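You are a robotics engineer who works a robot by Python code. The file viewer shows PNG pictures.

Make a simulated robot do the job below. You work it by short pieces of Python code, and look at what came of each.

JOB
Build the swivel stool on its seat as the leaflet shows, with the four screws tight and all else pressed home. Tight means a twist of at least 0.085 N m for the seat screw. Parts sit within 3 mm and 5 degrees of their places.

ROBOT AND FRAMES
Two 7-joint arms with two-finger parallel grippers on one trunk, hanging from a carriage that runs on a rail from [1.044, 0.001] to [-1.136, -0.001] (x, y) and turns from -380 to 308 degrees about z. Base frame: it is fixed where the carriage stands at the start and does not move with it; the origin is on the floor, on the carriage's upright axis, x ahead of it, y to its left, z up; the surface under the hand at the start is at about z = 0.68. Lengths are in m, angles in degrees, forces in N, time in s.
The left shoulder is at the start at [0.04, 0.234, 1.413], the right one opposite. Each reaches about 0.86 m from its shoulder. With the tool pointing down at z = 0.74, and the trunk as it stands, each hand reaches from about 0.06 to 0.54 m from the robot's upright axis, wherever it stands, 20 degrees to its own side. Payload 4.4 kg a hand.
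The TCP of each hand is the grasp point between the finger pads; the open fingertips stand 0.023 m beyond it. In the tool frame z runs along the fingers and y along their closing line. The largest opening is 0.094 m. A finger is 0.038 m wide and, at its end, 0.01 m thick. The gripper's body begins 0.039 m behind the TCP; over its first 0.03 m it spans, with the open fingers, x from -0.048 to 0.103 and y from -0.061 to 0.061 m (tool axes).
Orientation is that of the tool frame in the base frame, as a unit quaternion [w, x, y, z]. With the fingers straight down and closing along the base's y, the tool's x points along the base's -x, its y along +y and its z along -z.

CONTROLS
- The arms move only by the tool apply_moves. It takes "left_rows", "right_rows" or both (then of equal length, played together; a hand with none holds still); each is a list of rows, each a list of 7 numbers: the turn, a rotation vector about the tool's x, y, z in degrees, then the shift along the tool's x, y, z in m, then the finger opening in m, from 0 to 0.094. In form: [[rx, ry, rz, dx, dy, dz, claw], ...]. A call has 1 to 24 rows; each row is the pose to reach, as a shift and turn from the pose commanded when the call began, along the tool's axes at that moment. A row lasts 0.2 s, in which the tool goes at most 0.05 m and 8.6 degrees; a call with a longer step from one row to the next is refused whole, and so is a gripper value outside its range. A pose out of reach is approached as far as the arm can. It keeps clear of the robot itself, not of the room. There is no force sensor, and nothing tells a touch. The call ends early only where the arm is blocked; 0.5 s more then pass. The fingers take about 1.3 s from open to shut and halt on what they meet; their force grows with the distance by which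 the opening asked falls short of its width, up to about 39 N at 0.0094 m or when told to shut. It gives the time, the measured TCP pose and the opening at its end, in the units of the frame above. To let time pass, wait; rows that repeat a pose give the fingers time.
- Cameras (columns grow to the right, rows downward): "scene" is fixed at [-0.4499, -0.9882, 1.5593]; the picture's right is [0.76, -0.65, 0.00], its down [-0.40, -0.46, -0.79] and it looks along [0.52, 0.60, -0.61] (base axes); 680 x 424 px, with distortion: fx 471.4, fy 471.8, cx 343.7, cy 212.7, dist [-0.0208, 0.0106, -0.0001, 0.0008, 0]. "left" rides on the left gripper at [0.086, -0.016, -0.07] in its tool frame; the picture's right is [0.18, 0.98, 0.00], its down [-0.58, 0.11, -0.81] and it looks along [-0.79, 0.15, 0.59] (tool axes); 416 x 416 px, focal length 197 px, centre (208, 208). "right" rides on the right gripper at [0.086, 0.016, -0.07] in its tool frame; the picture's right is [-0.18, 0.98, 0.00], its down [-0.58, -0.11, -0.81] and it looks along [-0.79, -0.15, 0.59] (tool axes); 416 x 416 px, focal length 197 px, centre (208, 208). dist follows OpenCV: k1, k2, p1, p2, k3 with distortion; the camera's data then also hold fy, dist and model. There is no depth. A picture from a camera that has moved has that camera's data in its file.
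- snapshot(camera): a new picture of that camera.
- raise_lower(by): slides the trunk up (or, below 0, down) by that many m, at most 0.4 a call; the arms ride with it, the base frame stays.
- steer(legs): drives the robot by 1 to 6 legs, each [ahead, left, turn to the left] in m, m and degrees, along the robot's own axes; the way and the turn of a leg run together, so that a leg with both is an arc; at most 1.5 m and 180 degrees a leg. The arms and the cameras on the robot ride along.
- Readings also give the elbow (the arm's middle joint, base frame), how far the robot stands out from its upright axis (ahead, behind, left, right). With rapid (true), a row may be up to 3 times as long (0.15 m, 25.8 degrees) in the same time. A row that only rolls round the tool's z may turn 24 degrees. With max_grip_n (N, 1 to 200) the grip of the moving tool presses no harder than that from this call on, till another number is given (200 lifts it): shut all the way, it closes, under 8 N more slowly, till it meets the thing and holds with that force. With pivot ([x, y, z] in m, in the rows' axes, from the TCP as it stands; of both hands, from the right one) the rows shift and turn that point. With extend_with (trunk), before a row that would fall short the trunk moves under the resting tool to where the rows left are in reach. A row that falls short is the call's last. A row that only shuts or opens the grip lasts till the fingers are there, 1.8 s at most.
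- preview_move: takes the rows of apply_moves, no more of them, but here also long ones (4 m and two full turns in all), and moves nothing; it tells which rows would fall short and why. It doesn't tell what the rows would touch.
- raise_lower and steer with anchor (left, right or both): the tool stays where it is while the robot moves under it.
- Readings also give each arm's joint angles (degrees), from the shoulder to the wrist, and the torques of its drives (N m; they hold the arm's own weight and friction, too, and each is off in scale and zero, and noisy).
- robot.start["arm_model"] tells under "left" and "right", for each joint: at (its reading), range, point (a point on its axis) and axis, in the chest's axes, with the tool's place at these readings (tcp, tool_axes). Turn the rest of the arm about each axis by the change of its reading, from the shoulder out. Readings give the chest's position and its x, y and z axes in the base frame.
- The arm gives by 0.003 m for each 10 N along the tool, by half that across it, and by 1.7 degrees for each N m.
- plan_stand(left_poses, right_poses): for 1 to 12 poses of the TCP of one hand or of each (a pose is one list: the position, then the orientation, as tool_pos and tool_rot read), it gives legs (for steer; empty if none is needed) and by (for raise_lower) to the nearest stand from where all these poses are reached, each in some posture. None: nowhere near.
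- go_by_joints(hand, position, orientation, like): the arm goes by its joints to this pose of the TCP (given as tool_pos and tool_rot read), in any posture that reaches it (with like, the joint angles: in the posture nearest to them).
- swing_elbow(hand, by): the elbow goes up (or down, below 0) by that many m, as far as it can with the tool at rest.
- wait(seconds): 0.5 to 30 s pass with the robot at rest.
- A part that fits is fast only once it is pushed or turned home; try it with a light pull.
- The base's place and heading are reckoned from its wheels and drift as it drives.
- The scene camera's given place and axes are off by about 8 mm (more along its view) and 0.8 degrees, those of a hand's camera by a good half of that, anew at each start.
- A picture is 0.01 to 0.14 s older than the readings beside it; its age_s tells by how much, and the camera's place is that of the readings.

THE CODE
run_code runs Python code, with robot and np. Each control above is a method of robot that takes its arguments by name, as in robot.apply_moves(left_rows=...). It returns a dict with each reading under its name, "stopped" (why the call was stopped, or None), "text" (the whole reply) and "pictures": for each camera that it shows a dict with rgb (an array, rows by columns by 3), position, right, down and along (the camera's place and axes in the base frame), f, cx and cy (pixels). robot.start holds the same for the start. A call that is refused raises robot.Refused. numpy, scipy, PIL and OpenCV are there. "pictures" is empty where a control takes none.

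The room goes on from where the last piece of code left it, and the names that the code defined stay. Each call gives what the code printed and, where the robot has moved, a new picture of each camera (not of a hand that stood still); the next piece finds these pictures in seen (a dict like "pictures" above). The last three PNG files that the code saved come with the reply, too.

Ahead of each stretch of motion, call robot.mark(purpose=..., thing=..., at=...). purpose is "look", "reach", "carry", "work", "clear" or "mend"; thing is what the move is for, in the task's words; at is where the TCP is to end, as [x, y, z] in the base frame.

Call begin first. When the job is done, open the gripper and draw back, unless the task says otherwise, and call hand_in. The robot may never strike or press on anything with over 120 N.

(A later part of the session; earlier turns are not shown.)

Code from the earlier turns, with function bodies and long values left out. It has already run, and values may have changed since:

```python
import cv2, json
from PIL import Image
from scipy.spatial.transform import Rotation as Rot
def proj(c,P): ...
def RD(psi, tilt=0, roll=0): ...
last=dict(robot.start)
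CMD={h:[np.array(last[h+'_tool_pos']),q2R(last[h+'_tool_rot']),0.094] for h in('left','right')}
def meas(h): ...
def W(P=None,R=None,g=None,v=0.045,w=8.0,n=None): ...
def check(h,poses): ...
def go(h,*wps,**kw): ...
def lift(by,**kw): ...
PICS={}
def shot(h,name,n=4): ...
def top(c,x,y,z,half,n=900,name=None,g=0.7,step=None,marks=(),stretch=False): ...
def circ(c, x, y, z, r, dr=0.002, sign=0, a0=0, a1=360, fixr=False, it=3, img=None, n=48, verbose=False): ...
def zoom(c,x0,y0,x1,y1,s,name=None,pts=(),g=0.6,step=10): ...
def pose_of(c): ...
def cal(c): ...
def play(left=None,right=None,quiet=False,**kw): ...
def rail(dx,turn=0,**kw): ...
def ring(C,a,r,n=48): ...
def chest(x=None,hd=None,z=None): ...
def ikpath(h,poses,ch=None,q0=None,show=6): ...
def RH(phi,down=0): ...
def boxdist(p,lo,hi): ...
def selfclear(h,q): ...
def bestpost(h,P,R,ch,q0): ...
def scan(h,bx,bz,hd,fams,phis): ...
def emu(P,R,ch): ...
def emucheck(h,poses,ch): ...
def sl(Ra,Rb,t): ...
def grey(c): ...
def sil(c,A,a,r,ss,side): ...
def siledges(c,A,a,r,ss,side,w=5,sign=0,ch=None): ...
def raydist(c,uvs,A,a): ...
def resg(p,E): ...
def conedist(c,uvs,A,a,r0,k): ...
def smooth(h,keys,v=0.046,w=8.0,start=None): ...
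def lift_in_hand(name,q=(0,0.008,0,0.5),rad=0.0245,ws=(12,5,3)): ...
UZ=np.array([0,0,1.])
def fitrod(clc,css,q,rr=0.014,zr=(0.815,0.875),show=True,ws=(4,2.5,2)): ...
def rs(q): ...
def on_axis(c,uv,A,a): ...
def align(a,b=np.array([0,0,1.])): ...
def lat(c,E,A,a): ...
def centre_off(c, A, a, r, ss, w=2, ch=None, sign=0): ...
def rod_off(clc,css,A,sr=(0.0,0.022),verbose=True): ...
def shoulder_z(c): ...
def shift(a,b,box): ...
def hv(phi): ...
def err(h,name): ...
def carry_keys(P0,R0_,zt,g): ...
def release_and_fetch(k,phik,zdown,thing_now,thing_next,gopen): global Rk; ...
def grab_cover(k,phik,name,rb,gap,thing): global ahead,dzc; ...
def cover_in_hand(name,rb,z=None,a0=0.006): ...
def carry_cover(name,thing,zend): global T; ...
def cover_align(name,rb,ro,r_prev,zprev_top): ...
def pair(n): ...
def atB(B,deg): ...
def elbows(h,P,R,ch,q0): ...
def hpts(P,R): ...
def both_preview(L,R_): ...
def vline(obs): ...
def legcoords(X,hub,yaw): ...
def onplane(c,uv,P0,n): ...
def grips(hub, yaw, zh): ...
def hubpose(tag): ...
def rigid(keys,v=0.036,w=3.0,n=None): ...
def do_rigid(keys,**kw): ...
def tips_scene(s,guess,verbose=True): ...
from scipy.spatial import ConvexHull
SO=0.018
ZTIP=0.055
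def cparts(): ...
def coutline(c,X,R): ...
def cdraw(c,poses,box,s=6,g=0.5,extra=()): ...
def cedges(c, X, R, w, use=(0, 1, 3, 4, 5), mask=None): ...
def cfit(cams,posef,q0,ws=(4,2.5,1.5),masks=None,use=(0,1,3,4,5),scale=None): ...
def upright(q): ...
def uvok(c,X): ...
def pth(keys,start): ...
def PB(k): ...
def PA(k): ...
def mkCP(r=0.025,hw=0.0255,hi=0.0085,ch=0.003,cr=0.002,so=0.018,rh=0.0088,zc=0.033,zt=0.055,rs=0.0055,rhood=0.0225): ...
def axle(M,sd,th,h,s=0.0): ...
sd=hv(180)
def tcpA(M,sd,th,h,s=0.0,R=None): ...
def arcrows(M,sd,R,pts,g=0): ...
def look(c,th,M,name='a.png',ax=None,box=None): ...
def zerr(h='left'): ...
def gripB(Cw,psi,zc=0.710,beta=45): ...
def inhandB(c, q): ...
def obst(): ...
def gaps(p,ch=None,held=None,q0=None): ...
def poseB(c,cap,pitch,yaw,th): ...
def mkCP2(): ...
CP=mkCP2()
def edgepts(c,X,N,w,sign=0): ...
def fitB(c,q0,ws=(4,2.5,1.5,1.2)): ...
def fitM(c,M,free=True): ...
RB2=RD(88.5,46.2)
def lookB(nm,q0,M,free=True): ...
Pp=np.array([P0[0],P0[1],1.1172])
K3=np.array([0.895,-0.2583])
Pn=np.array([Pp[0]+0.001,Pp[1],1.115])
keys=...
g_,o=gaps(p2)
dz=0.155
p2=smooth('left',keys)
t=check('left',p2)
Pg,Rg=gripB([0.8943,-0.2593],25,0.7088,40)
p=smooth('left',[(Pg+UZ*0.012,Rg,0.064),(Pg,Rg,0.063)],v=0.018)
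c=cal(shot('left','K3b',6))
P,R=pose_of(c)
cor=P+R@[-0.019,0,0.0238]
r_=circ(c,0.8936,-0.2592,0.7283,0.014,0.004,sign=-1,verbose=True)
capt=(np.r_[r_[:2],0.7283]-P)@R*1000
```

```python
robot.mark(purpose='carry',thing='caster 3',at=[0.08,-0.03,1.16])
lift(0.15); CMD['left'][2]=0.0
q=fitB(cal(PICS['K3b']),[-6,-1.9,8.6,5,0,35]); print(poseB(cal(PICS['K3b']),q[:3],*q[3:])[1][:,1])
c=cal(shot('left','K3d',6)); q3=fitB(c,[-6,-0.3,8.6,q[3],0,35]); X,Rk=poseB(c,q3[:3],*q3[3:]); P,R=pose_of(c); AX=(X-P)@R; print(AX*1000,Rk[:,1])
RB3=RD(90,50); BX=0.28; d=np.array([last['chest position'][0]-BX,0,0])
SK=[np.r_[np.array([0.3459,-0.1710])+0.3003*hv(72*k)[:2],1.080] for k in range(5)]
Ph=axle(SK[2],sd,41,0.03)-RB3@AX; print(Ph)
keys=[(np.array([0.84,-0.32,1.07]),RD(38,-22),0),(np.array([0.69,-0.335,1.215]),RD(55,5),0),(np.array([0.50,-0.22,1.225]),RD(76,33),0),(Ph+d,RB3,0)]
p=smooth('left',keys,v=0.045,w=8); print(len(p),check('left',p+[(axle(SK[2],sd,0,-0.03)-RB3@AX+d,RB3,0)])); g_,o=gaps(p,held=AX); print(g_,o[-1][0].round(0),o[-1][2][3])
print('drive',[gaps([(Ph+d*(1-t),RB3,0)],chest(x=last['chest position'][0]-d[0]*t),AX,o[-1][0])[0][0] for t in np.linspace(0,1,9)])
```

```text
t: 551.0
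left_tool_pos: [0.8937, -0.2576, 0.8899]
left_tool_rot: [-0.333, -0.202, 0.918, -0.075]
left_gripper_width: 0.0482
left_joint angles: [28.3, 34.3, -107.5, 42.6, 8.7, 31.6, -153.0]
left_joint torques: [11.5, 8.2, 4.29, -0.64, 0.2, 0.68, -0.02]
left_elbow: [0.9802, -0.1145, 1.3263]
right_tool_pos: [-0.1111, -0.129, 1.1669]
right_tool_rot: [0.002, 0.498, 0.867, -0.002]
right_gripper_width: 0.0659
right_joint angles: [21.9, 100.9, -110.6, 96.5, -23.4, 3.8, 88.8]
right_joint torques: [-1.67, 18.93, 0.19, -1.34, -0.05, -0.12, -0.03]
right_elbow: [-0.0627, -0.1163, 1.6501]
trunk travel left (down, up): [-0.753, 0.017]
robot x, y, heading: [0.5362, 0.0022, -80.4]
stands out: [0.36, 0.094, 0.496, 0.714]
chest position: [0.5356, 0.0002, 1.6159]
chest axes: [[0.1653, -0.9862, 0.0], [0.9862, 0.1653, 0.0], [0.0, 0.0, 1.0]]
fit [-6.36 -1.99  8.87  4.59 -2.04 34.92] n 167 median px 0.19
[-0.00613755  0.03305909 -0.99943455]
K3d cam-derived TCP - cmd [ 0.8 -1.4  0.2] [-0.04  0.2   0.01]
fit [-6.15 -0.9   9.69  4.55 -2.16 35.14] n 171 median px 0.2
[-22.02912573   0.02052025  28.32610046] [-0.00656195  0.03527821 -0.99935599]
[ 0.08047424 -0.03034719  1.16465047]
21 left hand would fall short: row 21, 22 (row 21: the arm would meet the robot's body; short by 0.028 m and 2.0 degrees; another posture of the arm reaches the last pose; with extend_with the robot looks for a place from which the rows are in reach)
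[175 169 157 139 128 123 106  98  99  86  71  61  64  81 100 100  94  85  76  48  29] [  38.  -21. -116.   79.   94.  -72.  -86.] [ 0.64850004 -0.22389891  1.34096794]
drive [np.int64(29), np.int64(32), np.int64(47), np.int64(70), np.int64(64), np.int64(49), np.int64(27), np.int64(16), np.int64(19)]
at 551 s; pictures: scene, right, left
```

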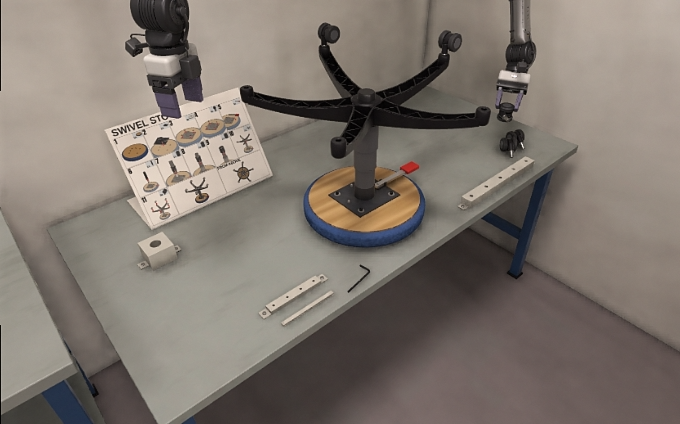

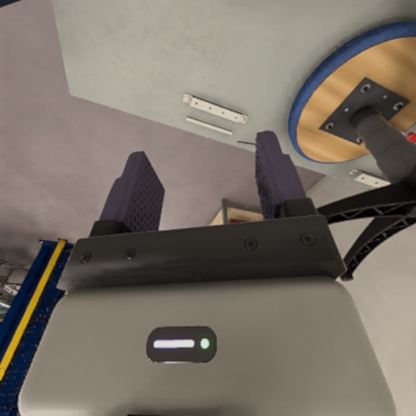

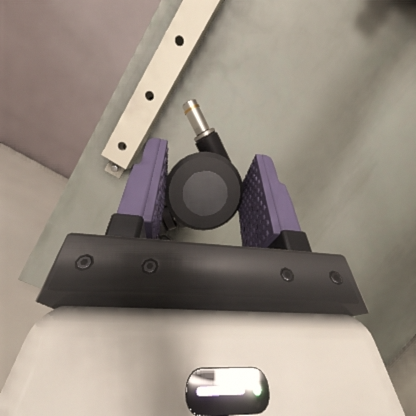

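```python
BX=0.17; d=np.array([last['chest position'][0]-BX,0,0]); AX=np.array([-0.0220,-0.0003,0.0281])
Ph=axle(SK[2],sd,41,0.033)-RB3@AX
keys=[(np.array([0.84,-0.32,1.07]),RD(38,-22),0),(np.array([0.70,-0.335,1.215]),RD(55,5),0),(np.array([0.55,-0.22,1.23]),RD(76,33),0),(Ph+d,RB3,0)]
p=smooth('left',keys,v=0.045,w=8); t=check('left',p+[(axle(SK[2],sd,41,0)-RB3@AX+d,RB3,0),(axle(SK[2],sd,0,-0.03)-RB3@AX+d,RB3,0)]); print(len(p),t); g_,o=gaps(p,held=AX); print(g_,o[-1][0].round(0),o[-1][2][3])
gd=[int(gaps([(Ph+d*(1-s),RB3,0)],chest(x=last['chest position'][0]-d[0]*s),AX,o[-1][0])[0][0]) for s in np.linspace(0,1,11)]; print('drive',gd)
if t.startswith('every') and min(g_.min(),min(gd))>12:
    robot.mark(purpose='carry',thing='caster 3',at=list(map(float,Ph)))
    if play(left=p):
        rail(-d[0]); CMD['left'][2]=0.0
        c=cal(shot('left','K3e',6)); q3=fitB(c,[*q3[:5],41]); X,Rk=poseB(c,q3[:3],*q3[3:]); M2=fitM(c,SK[2]); M2z=fitM(c,SK[2],False); print(SK[2],'axle',Rk[:,1],X,X+Rk@[SO,0,ZTIP])
        Image.fromarray(cdraw(c,[(X,Rk)],(130,20,270,240),5,g=0.45,extra=[ring(M2,UZ,0.0065),ring(M2,UZ,0.01445)])).save('a.png')
```

```text
19 every row is in reach
[174 169 155 138 127 120 104  99  97  82  61  47  50  68  89 101 114  85  47] [  59.  -17. -134.  100.  108.  -47.  -86.] [ 0.69380614 -0.30937018  1.41766694]
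drive [47, 43, 32, 32, 36, 55, 73, 60, 35, 20, 22]
left t 555.3 P [ 0.4461 -0.0299  1.1676] err mm [0.3 0.3 0.1] rot err [-0.06 -0.06  0.33] g 0.0482
   q [47.9, -7.9, -122.2, 100.2, 94.3, -63.1, -81.6] tau [10.96, -6.53, 9.32, 5.14, 0.91, 0.25, -0.1] elbow [0.7414, -0.27, 1.356]
t: 557.9
left_tool_pos: [0.0798, -0.029, 1.168]
left_tool_rot: [0.299, -0.638, 0.642, 0.302]
left_gripper_width: 0.0482
left_joint angles: [47.9, -7.5, -122.0, 100.2, 94.5, -63.0, -82.4]
left_joint torques: [10.17, -7.31, 9.14, 4.7, 0.83, 0.18, -0.06]
left_elbow: [0.3727, -0.2736, 1.3547]
right_tool_pos: [-0.48, -0.1245, 1.1678]
right_tool_rot: [0.001, 0.501, 0.866, -0.002]
right_gripper_width: 0.0659
right_joint angles: [21.3, 101.0, -109.9, 96.8, -23.6, 3.8, 89.1]
right_joint torques: [-1.34, 18.68, -0.09, -1.62, 0.03, -0.12, -0.06]
right_elbow: [-0.427, -0.1074, 1.6526]
trunk travel left (down, up): [-0.753, 0.017]
robot x, y, heading: [0.1682, 0.0008, -81.1]
stands out: [0.386, 0.094, 0.299, 0.714]
chest position: [0.1685, 0.0, 1.6163]
chest axes: [[0.1575, -0.9875, 0.0], [0.9875, 0.1575, -0.0001], [0.0001, 0.0, 1.0]]
K3e cam-derived TCP - cmd [-1.1 -0.8 -0. ] [-0.15 -0.05  0.07]
fit [-4.85 -0.2  10.59  5.2  -2.15 39.7 ] n 175 median px 0.19
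mouth [0.1037 0.0084 1.0775] n 21 res 0.28
mouth [0.1042 0.0106 1.08  ] n 30 res 0.11
[0.1029522  0.00551191 1.08      ] axle [-0.03458946  0.99939985  0.00187315] [0.07836795 0.00789025 1.16501299] [0.09926163 0.00871453 1.11105212]
at 558 s; pictures: scene, right, left, a.png
```

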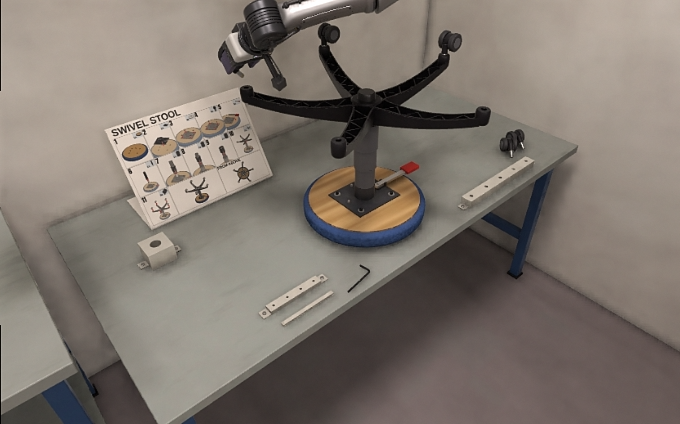

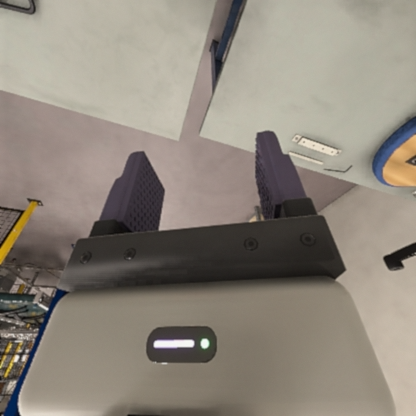

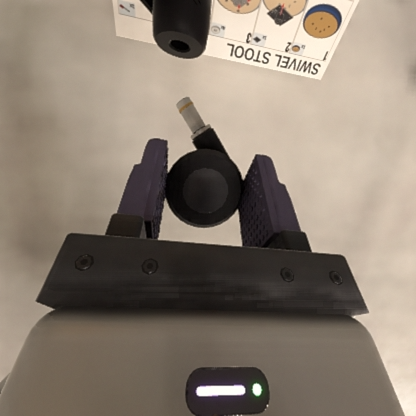

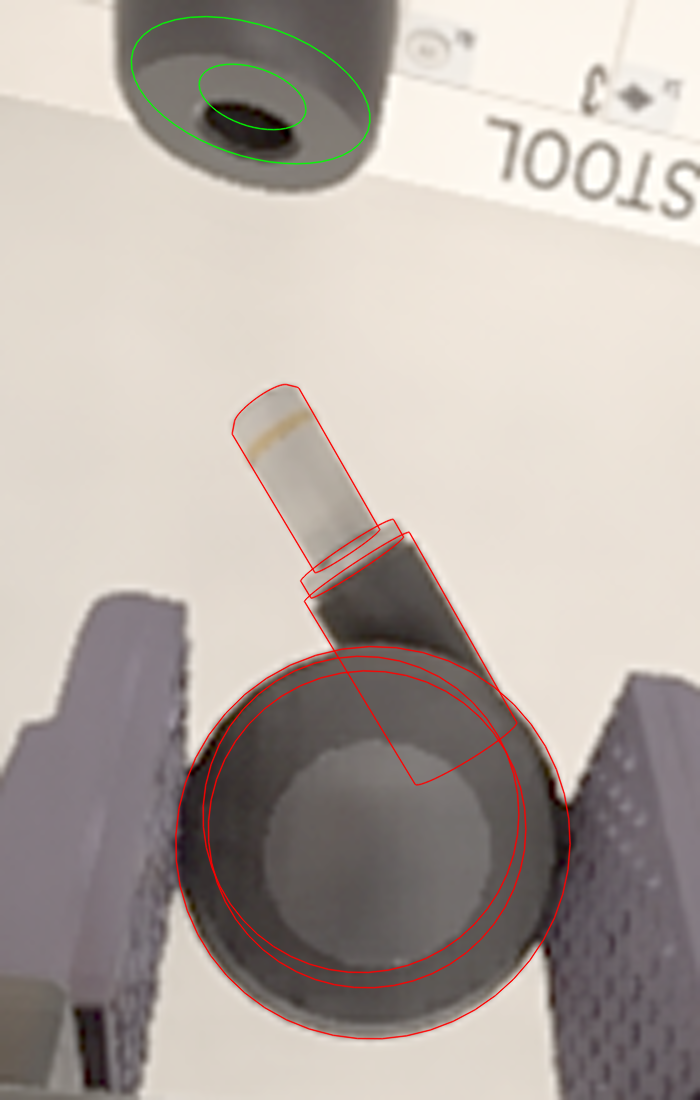

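```python
M2=fitM(c,M2z); M2z=fitM(c,M2z,False)
Image.fromarray(cdraw(c,[(X,Rk)],(140,10,230,130),8,g=0.45,extra=[ring(M2,UZ,0.0065),ring(M2,UZ,0.01445)])).save('a.png')
cs=cal(shot('scene','sK3e',10)); u=proj(cs,M2[None])[0].round().astype(int)
Image.fromarray(np.hstack([cdraw(cs,[(X,Rk)],(u[0]-28,u[1]-50,u[0]+20,u[1]+16),14,extra=[ring(M2,UZ,0.0055),ring(M2,UZ,0.0145),ring(M2-UZ*0.012,UZ,0.0165)]),cdraw(cs,[],(u[0]-28,u[1]-50,u[0]+20,u[1]+16),14)])).save('b.png')
```

```text
mouth [0.1039 0.0087 1.0809] n 30 res 0.09
mouth [0.1041 0.0106 1.08  ] n 30 res 0.19
at 558 s; pictures: a.png, b.png
```

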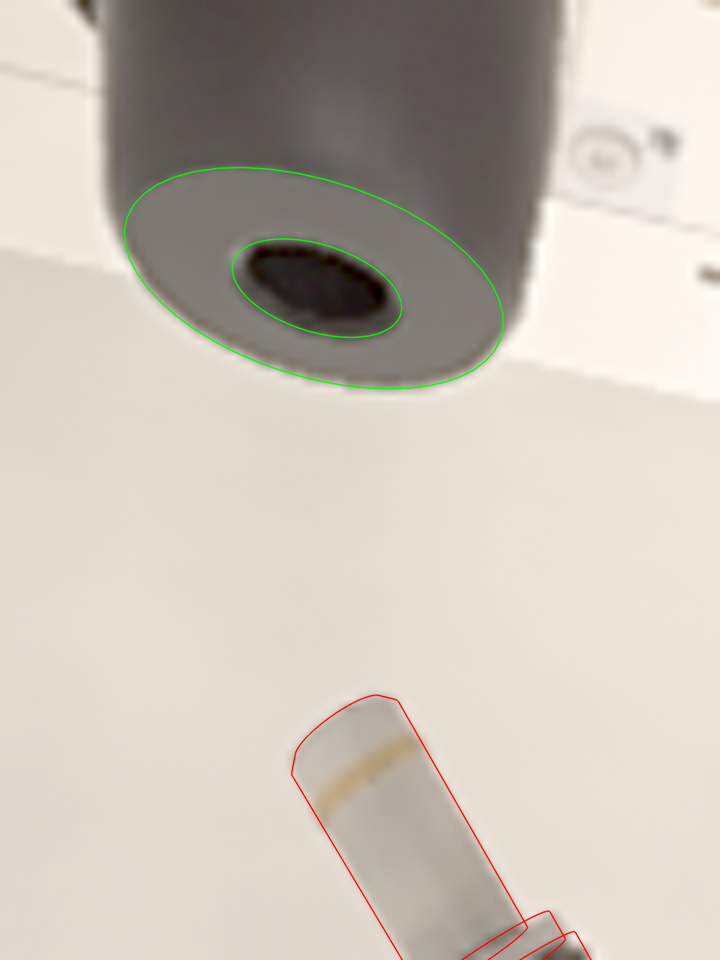

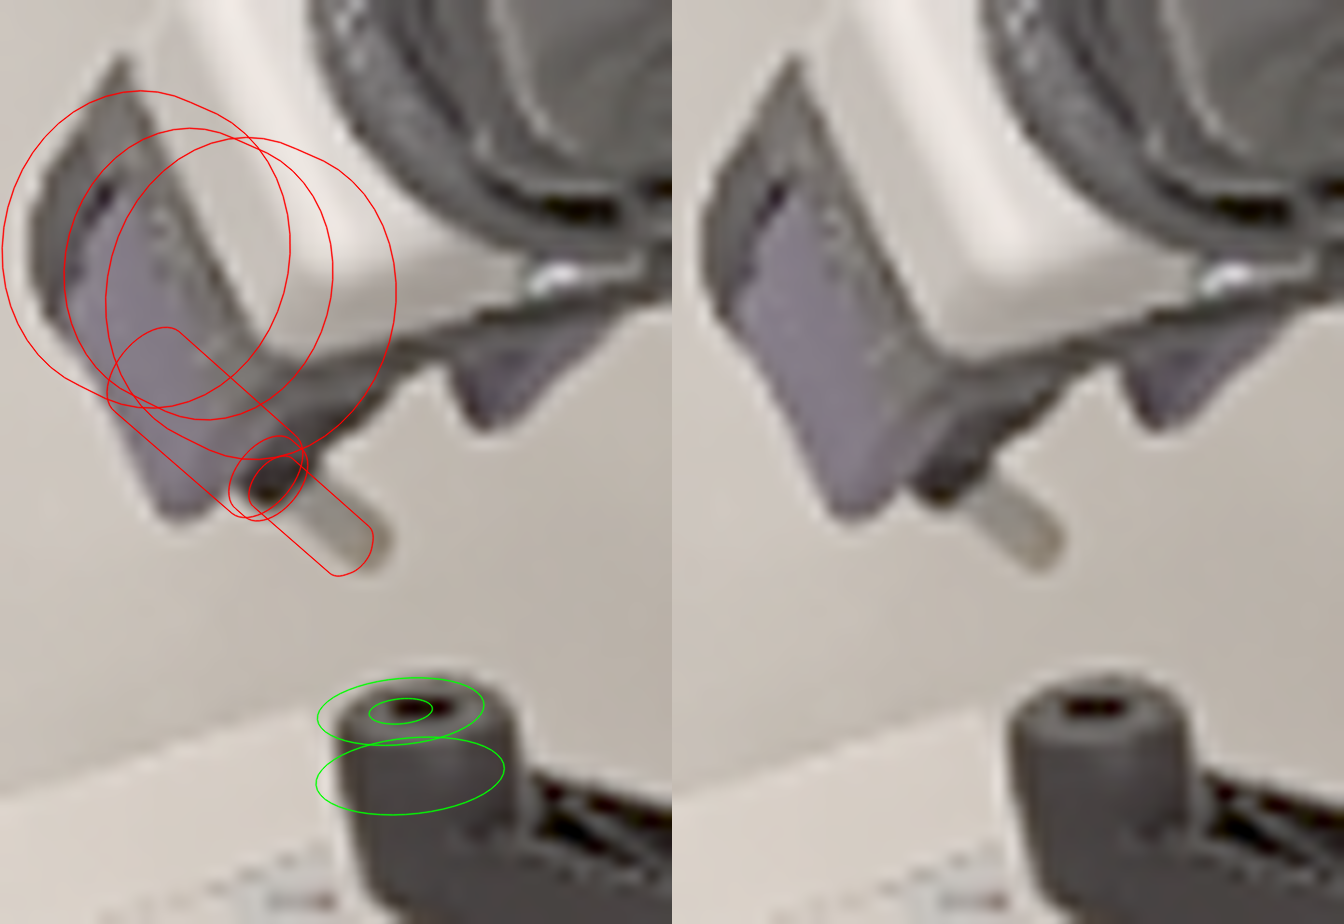

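```python
P,R=pose_of(c); AX=(X-P)@R; OFF=P-CMD['left'][0]; M2=np.array([0.1039,0.0088,1.0808]); RB3=RD(90,50.6)
Rq=Rot.from_matrix(R@CMD['left'][1].T).as_matrix(); OFF=OFF+(Rq@RB3-RB3)@AX; print(AX*1000,OFF*1000)
p=smooth('left',[(x[0],RB3,0) for x in arcrows(M2,sd,RB3,[(40,14,0),(40,5,0.3)])],v=0.012)+arcrows(M2,sd,RB3,[(41,1.5,0.6),(43,-0.8,1.3)])
print(len(p),check('left',p)); robot.mark(purpose='carry',thing='caster 3',at=list(map(float,p[-1][0])))
play(left=p); q3b=lookB('K3f',[*q3[:5],44],M2)
```

```text
[-20.5220508    0.7182427   29.39661298] [-0.81357309  1.16129926 -0.00505843]
5 every row is in reach
left t 559.6 P [ 0.0839 -0.0297  1.1369] err mm [ 1.5 -1.6  1.6] rot err [-0.12  0.03 -0.25] g 0.0482
   q [45.1, -7.0, -123.4, 95.3, 94.0, -62.8, -86.7] tau [9.94, -6.57, 7.4, 4.79, 0.84, 0.14, 0.02] elbow [0.3752, -0.2597, 1.3444]
K3f cam-derived TCP - cmd [ 0.6 -1.6  1.2] [-0.26 -0.09 -0.21]
fit [-4.98 -0.24 10.87  5.07 -2.44 42.48] n 168 median px 0.19
mouth [0.105  0.0071 1.0814] n 29 res 0.18
tip-M [2.4 0.2 0.4] tip-Mfit [ 1.3  2.  -0.2] axle [-0.038  0.999  0.007]
at 560 s; pictures: scene, left, a.png
```

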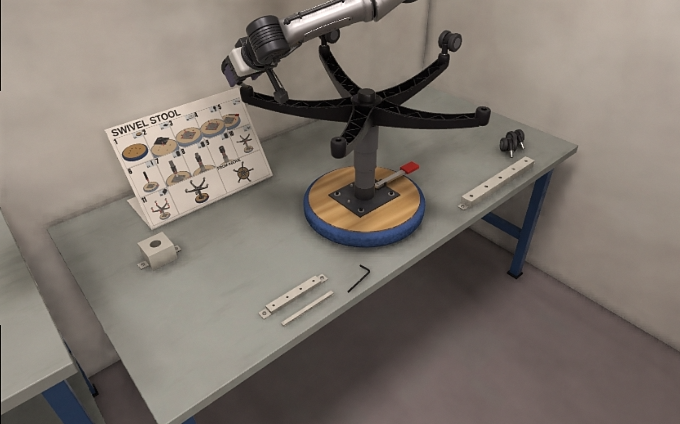

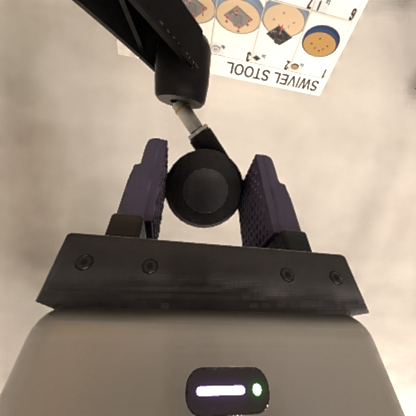

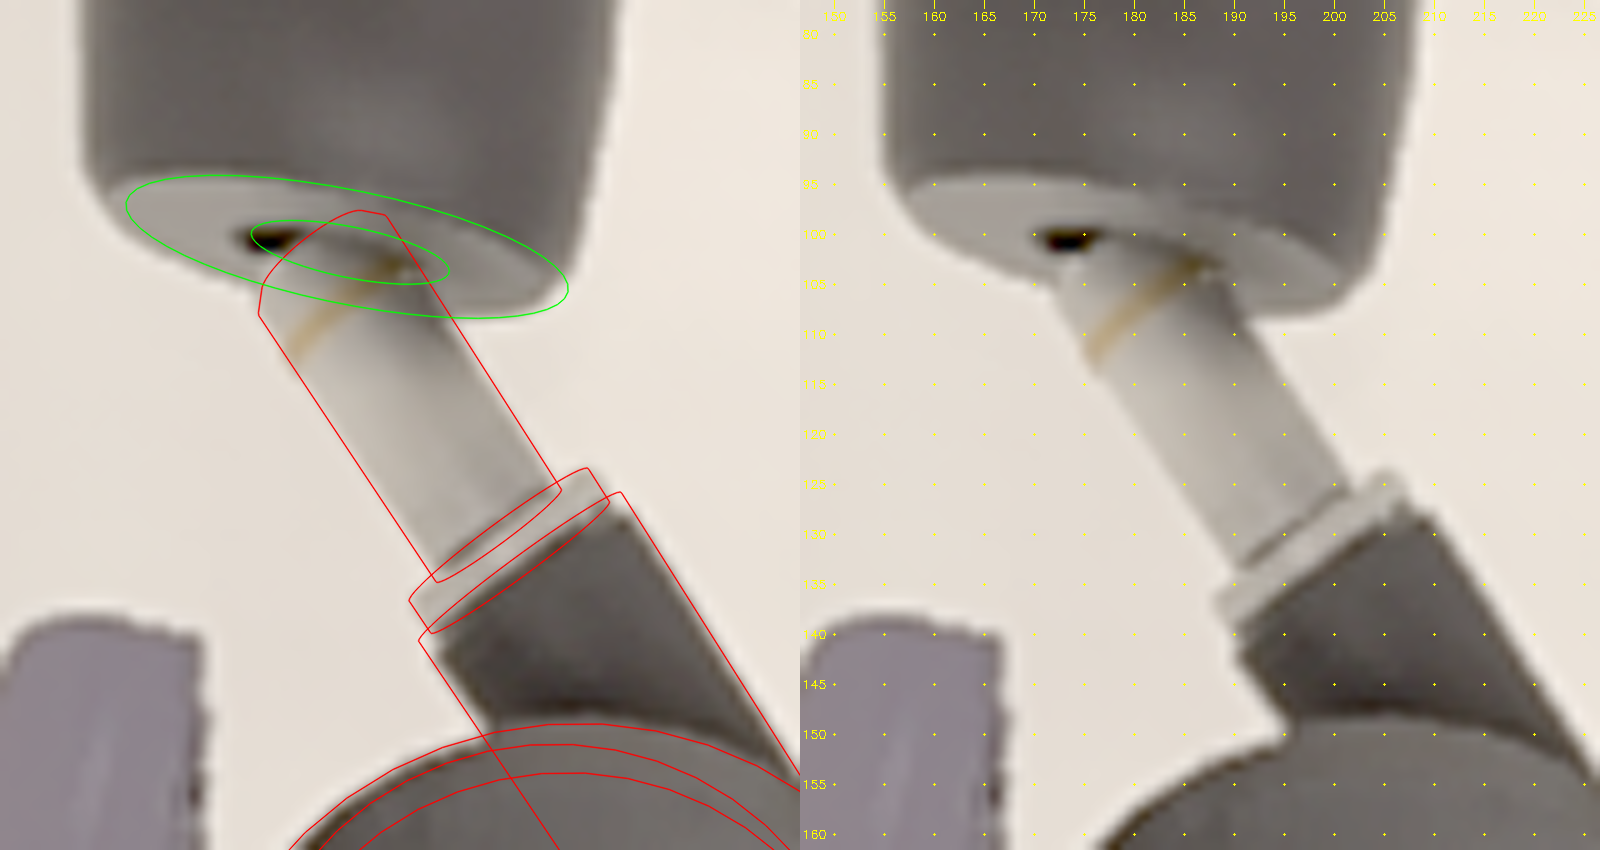

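```python
c=cal(PICS['K3f']); P,R=pose_of(c); X,Rk=poseB(c,q3b[:3],*q3b[3:]); AX=(X-P)@RB3; OFF=P-CMD['left'][0]; e0=zerr()
M2=np.array([0.105,0.0078,1.0812]); print('axle-M',((X-M2)*1000).round(1),OFF*1000)
p=arcrows(M2,sd,RB3,[(42,-1.9,2.0),(38,-2.5,1.9),(32,-2.8,1.6),(26,-3.2,1.2),(19,-3.8,0.8),(13,-4.7,0.5),(8,-6.2,0.2),(4,-8.0,0)])
print(((p[0][0]-CMD['left'][0])*1000).round(1),check('left',p)); robot.mark(purpose='work',thing='caster 3',at=list(map(float,tcpA(M2,sd,0,-0.021,0,RB3))))
play(left=p); e=zerr(); print(e0,e)
if e[2]-e0[2]<2.2:
    play(left=arcrows(M2,sd,RB3,[(1.5,-11,0),(0.7,-15,0),(0.5,-19,0),(0.5,-21.5,0)]))
q3c=lookB('K3g',[*q3b[:5],1],M2)
```

```text
axle-M [-22.5  -0.1  52.7] [ 0.74805615 -0.22016429  1.50361289]
[ 1.1  0.1 -1.7] every row is in reach
left t 561.7 P [ 0.1203 -0.0291  1.1306] err mm [ 1.3 -1.1 -0.1] rot err [-0.3  -0.   -0.18] g 0.0482
   q [46.2, -2.0, -124.7, 99.8, 91.9, -61.7, -87.0] tau [8.66, -6.34, 6.65, 5.2, 1.15, 0.23, -0.1] elbow [0.4075, -0.2611, 1.3459]
[ 1.51372738 -1.5969791   1.5936679 ] [ 1.27412431 -1.08390191 -0.12462379]
left t 562.9 P [ 0.1238 -0.0296  1.1168] err mm [ 1.4 -1.6  0.5] rot err [-0.01 -0.08 -0.22] g 0.0482
   q [45.6, -1.9, -125.7, 97.5, 92.7, -60.9, -89.3] tau [9.06, -6.01, 6.53, 4.45, 0.52, 0.4, 0.01] elbow [0.4107, -0.258, 1.34]
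K3g cam-derived TCP - cmd [ 0.4 -1.7  0.6] [-0.11 -0.05 -0.17]
fit [-4.63 -0.25 10.2   6.56 -1.51  0.09] n 113 median px 0.19
mouth [0.1045 0.0068 1.0796] n 31 res 0.29
tip-M [ -0.2  -2.1 -22.7] tip-Mfit [  0.3  -1.1 -21.1] axle [-0.023  1.    -0.017]
at 563 s; pictures: scene, left, a.png
```

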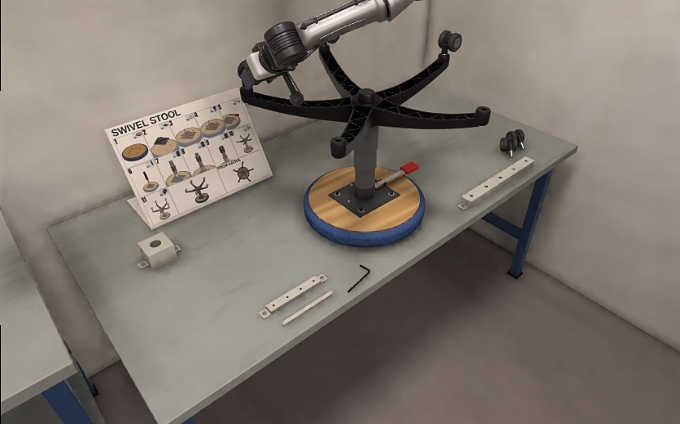

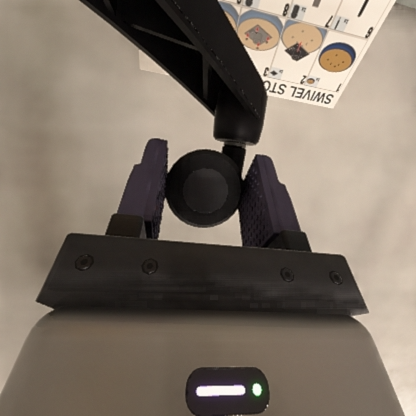

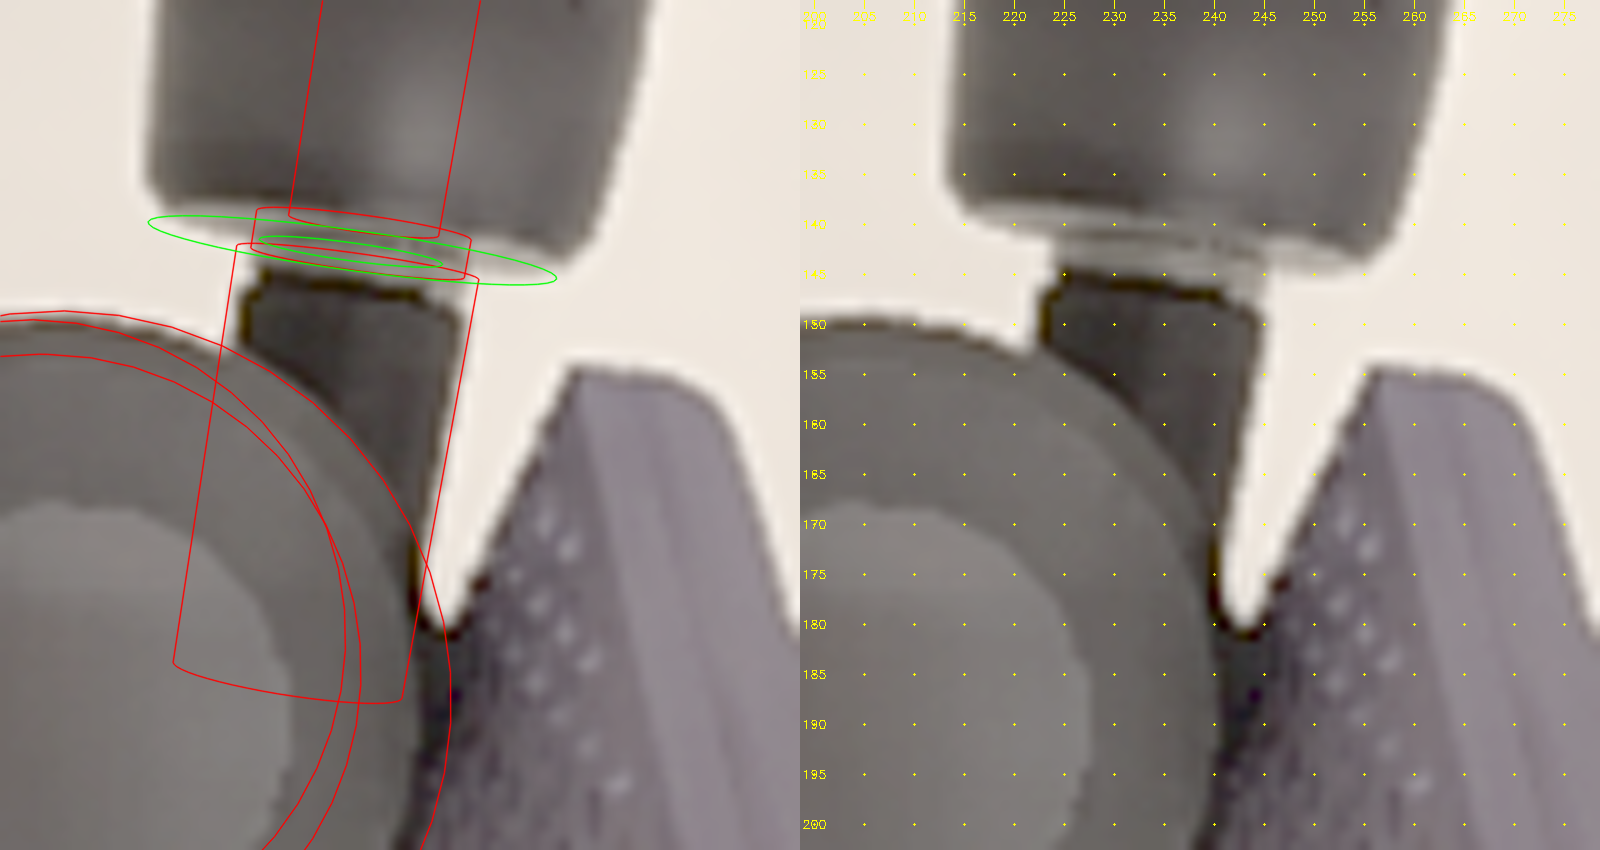

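```python
P0=CMD['left'][0].copy()
robot.mark(purpose='work',thing='caster 3',at=list(map(float,P0-UZ*0.001)))
play(left=[(P0+[0,0,-0.0035],RB3,0),(P0+[0,0,-0.0065],RB3,0),(P0+[0,0,-0.008],RB3,0)])
ca_=cal(shot('left','K3h',6)); zp=meas('left')[0][2]
shot('scene','sK3h',6); print([np.round(shift(PICS['sK3e'],PICS['sK3h'],b),2) for b in[(330,130,350,160),(470,100,495,130),(435,28,465,70)]])
Pp=np.array([P0[0],P0[1],zp+0.0028])
play(left=[((CMD['left'][0]+Pp)/2,RB3,0),(Pp,RB3,0)])
cb_=cal(shot('left','K3i',6)); print('boss',shift(PICS['K3h'],PICS['K3i'],(205,120,266,141)),'housing',shift(PICS['K3h'],PICS['K3i'],(218,143,248,156)))
Image.fromarray(np.hstack([zoom(cal(PICS[k]),205,120,265,170,9,g=0.4,step=5) for k in('K3g','K3h','K3i')])).save('a.png')
```

```text
left t 563.7 P [ 0.1247 -0.0296  1.1158] err mm [ 2.3 -1.6  7.5] rot err [ 0.79  0.14 -0.11] g 0.0482
   q [45.1, -1.9, -125.3, 96.8, 93.6, -61.2, -90.6] tau [9.4, -2.62, 3.83, -3.66, -2.73, 1.03, -0.1] elbow [0.41, -0.2581, 1.3411]
K3h cam-derived TCP - cmd [-0.2 -0.9  7. ] [ 0.74  0.08 -0.05]
[array([-0.25,  0.06], dtype=float32), array([-0.3 , -0.18], dtype=float32), array([-0.21, -0.22], dtype=float32)]
left t 564.4 P [ 0.1246 -0.0301  1.1169] err mm [ 2.2 -2.1 -1.7] rot err [ 0.61 -0.19 -0.18] g 0.0482
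   q [45.4, -1.7, -125.3, 97.4, 93.1, -61.4, -89.8] tau [8.57, -7.8, 7.9, 5.85, 0.95, 0.45, 0.0] elbow [0.4091, -0.2568, 1.3381]
K3i cam-derived TCP - cmd [ 1.7 -1.  -2. ] [ 0.48 -0.25 -0.14]
boss [0.2851826 0.3004731] housing [0.21445785 0.2761139 ]
at 565 s; pictures: scene, a.png
```

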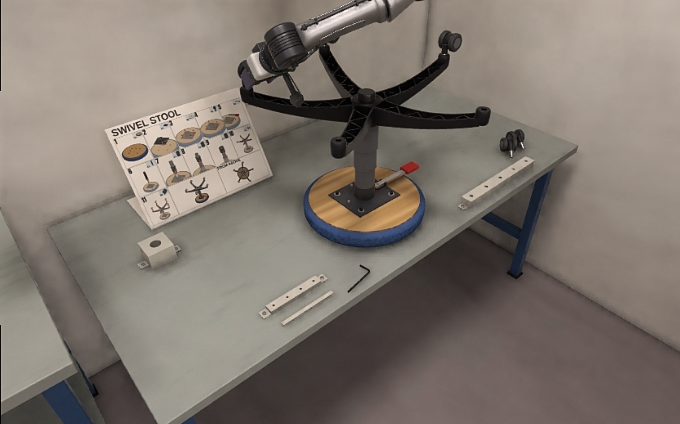

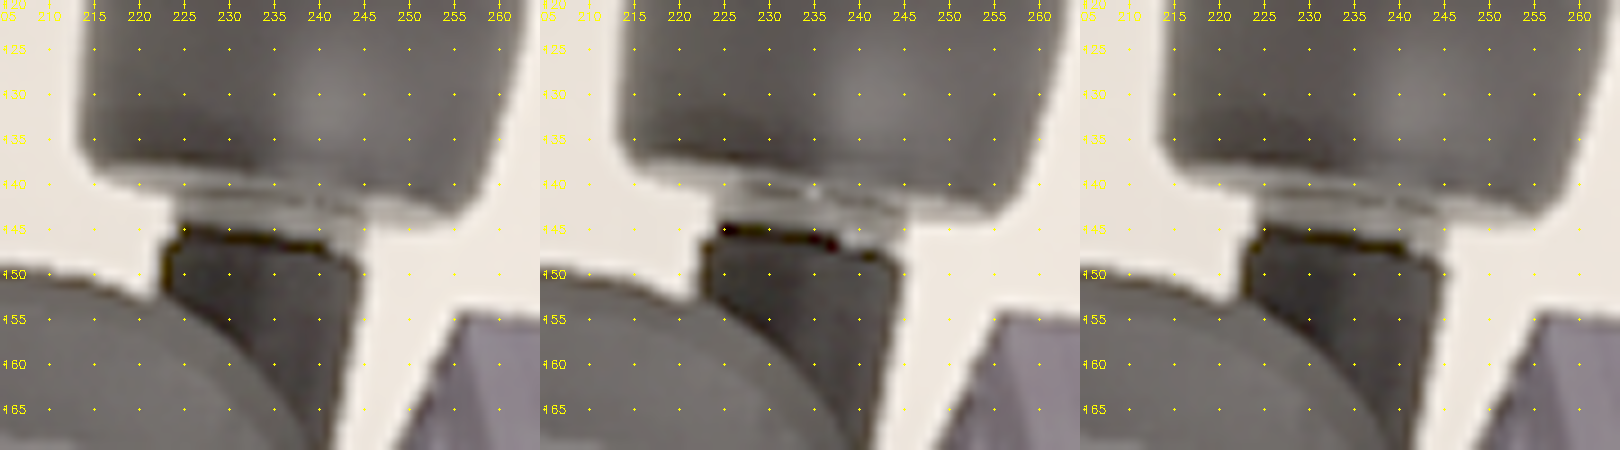

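```python
Pp=Pp+UZ*0.0016
play(left=[(Pp,RB3,0)])
shot('left','K3j',6); print('boss',shift(PICS['K3h'],PICS['K3j'],(205,120,266,141)),'housing',shift(PICS['K3h'],PICS['K3j'],(218,143,248,156)))
Image.fromarray(np.hstack([zoom(cal(PICS[k]),205,120,265,170,9,g=0.4,step=5) for k in('K3h','K3j')])).save('a.png')
DONE=[0,1,2]
# K4 and K5 from all earlier views
def onwheels(q): return np.array([q[0],q[1],704.5])/1000,upright([0,0,0,q[2],q[3]])[1]
views=[cal(PICS[k]) for k in('K0','K1e2','K1f','K1h','K3a')]
q4=[962,-258,-127,52]; q5=[1028,-250,-108,52]
ims=[]
for c in views:
    u=proj(c,np.array([[0.995,-0.26,0.70]]))[0].round().astype(int); print(u,c['position'].round(2))
    x0,y0=max(0,u[0]-40),max(0,u[1]-40); ims.append(cdraw(c,[onwheels(q4),onwheels(q5)],(x0,y0,x0+80,y0+80),8))
Image.fromarray(np.vstack([np.hstack(ims[:2]),np.hstack(ims[2:4])])).save('b.png')
```

```text
left t 564.9 P [ 0.1248 -0.0302  1.1173] err mm [ 2.4 -2.2 -2.9] rot err [ 0.14 -0.15 -0.07] g 0.0482
   q [45.4, -1.7, -125.4, 97.5, 92.8, -61.3, -89.5] tau [9.33, -8.72, 9.25, 8.19, 1.91, 0.19, -0.01] elbow [0.4099, -0.2588, 1.3395]
K3j cam-derived TCP - cmd [ 2.4 -2.1 -3.2] [ 0.1  -0.25 -0.21]
boss [0.26676115 0.37048617] housing [0.18491541 0.3609628 ]
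[108 133] [ 0.73 -0.48  1.1 ]
[ 68 183] [ 0.74 -0.45  0.99]
[168  32] [ 0.51 -0.19  1.18]
[165  20] [ 0.56 -0.19  1.15]
[145 260] [ 0.88 -0.28  0.9 ]
at 565 s; pictures: scene, a.png, b.png
```

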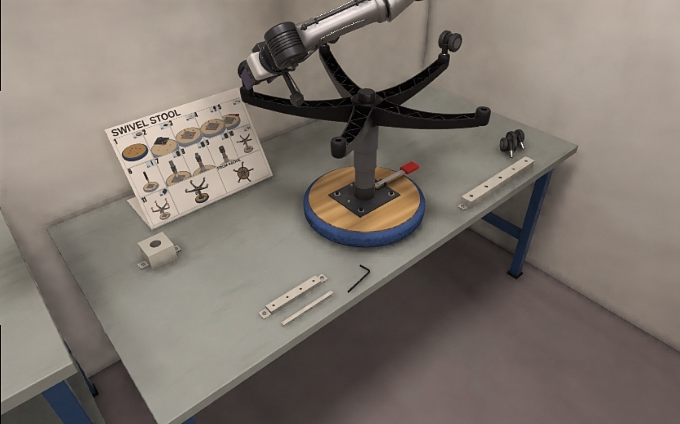

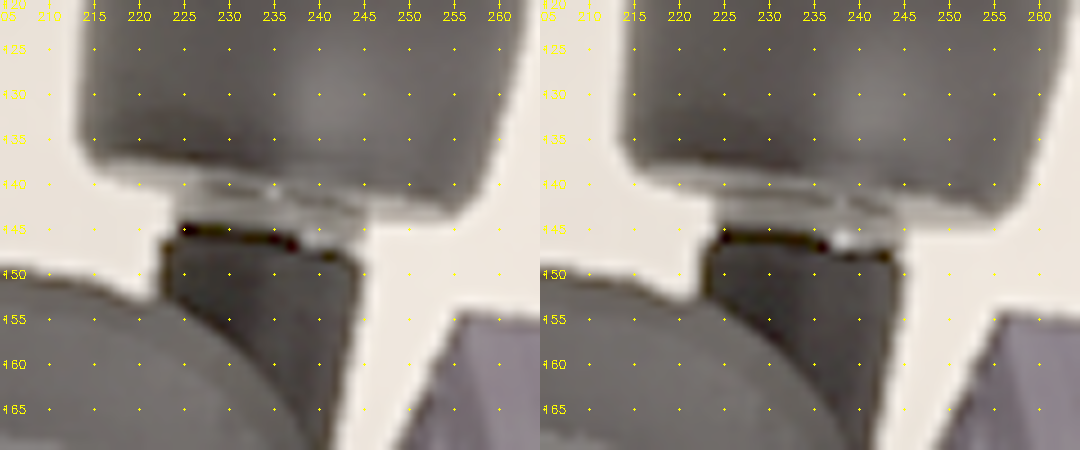

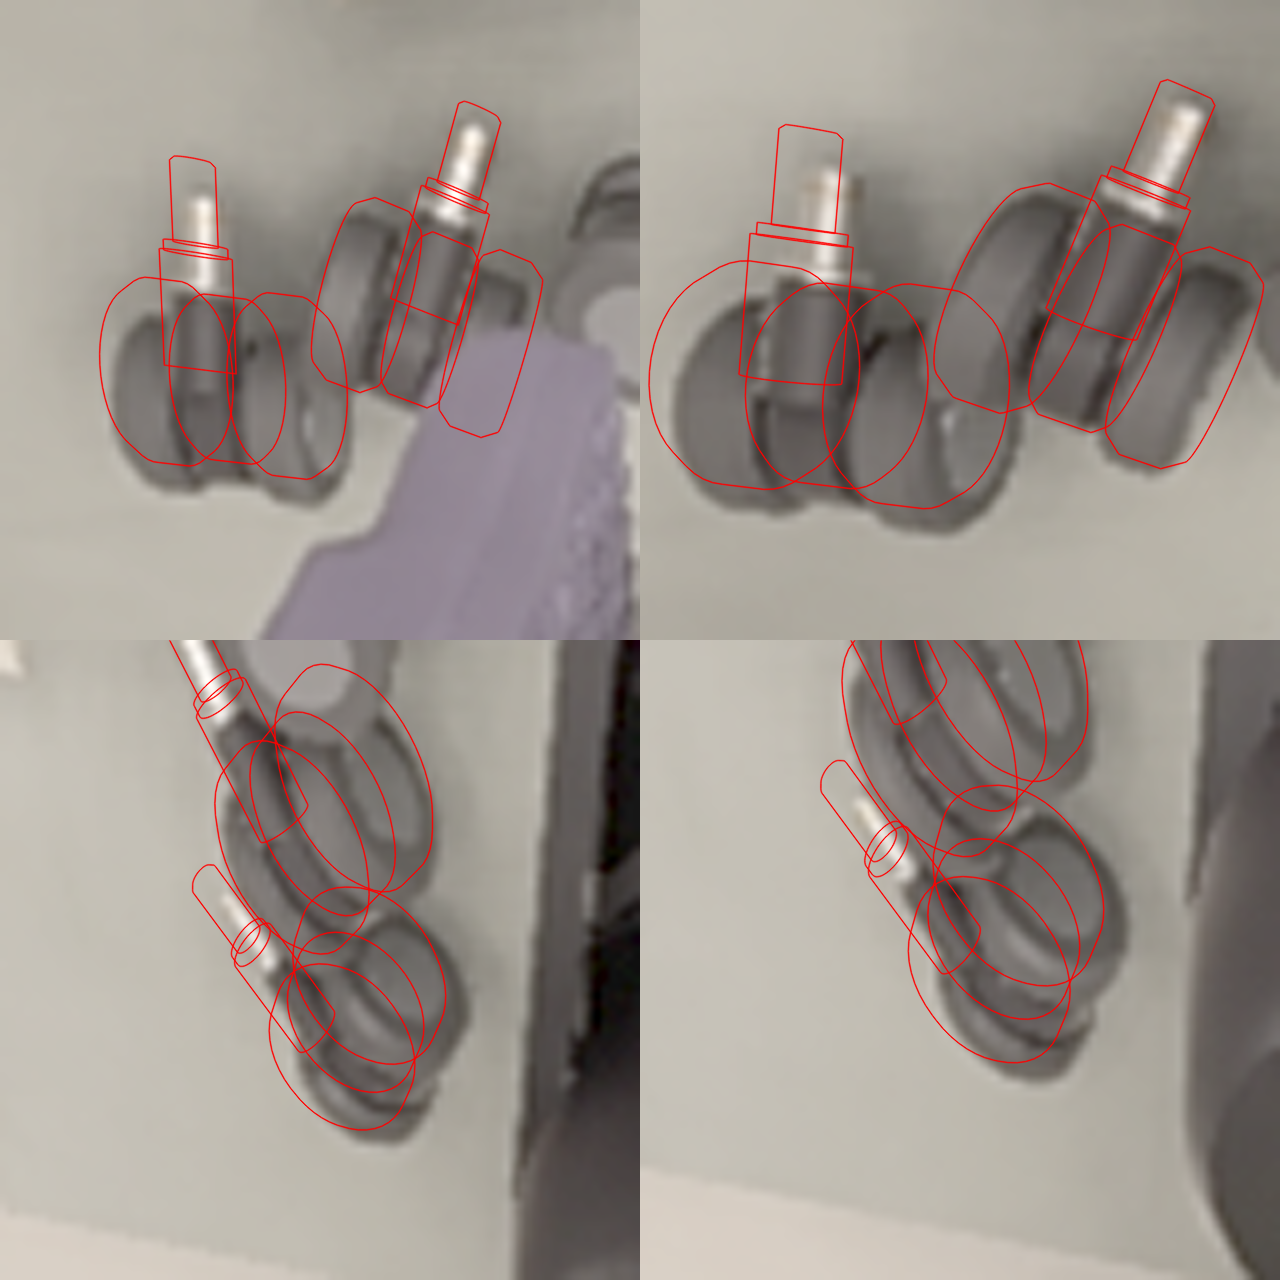

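```python
def inside(c,X,R,m=2.0):
    outs=[o.astype(np.float32) for o in coutline(c,X,R)]
    return lambda u:any(cv2.pointPolygonTest(o,tuple(map(float,u)),True)>-m for o in outs)
def fingermask(c):
    P,R=pose_of(c); g=c['g']/2; outs=[]
    for s in(-1,1):
        U=proj(c,P+np.array([[x,s*(g+y),z] for x in(-0.02,0.02) for y,z in[(0,0.025),(0.011,0.025),(0,-0.04),(0.02,-0.04)]])@R.T); outs.append(U[ConvexHull(U).vertices].astype(np.float32))
    return lambda u:any(cv2.pointPolygonTest(o,tuple(map(float,u)),True)>-2.5 for o in outs)
k3p=(np.array([0.8945,-0.259,0.704]),np.c_[hv(150),-UZ,hv(240)])
q4=np.array([962.5,-256,-127,50]); q5=np.array([1029,-241,-110,50]); V=views[:3]
for it in range(2):
    q4=cfit(V,onwheels,q4,ws=(2.5,1.5),masks=[(lambda u,a=inside(c,*onwheels(q5)),b=inside(c,*k3p),f=fingermask(c):a(u) or b(u) or f(u)) for c in V])
    q5=cfit(V,onwheels,q5,ws=(2.5,1.5),masks=[(lambda u,a=inside(c,*onwheels(q4)),f=fingermask(c):a(u) or f(u)) for c in V])
ims=[]
for c in views[:3]+[views[4]]:
    u=proj(c,np.array([[0.995,-0.26,0.70]] if c is not views[4] else [[0.95,-0.27,0.7]]))[0].round().astype(int)
    x0,y0=max(0,u[0]-40),max(0,u[1]-40); ims.append(cdraw(c,[onwheels(q4),onwheels(q5)],(x0,y0,x0+80,y0+80),7))
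Image.fromarray(np.vstack([np.hstack(ims[:2]),np.hstack(ims[2:4])])).save('b.png')
im=np.full((800,1000,3),255,np.uint8); T=lambda p:np.round(np.c_[(p[:,0]-0.90)*6000,(-0.195-p[:,1])*6000]).astype(np.int32)
for q_ in(q4,q5):
    X,R=onwheels(q_)
    for pp in CP: u=T(X+pp@R.T); cv2.polylines(im,[u[ConvexHull(u).vertices]],True,(0,0,0),1)
for x in np.arange(0.90,1.07,0.01):
    for y in np.arange(-0.32,-0.19,0.01): cv2.circle(im,tuple(map(int,T(np.array([[x,y]]))[0])),1,(255,0,0),-1)
Image.fromarray(im).save('a.png')
```

```text
fit [ 966.71 -255.85 -130.85   52.73] n 120 median px 0.28
fit [1030.51 -240.88 -107.71   53.08] n 165 median px 0.36
fit [ 966.74 -255.9  -131.19   52.9 ] n 121 median px 0.28
fit [1030.27 -241.11 -106.87   55.14] n 160 median px 0.37
at 565 s; pictures: b.png, a.png
```

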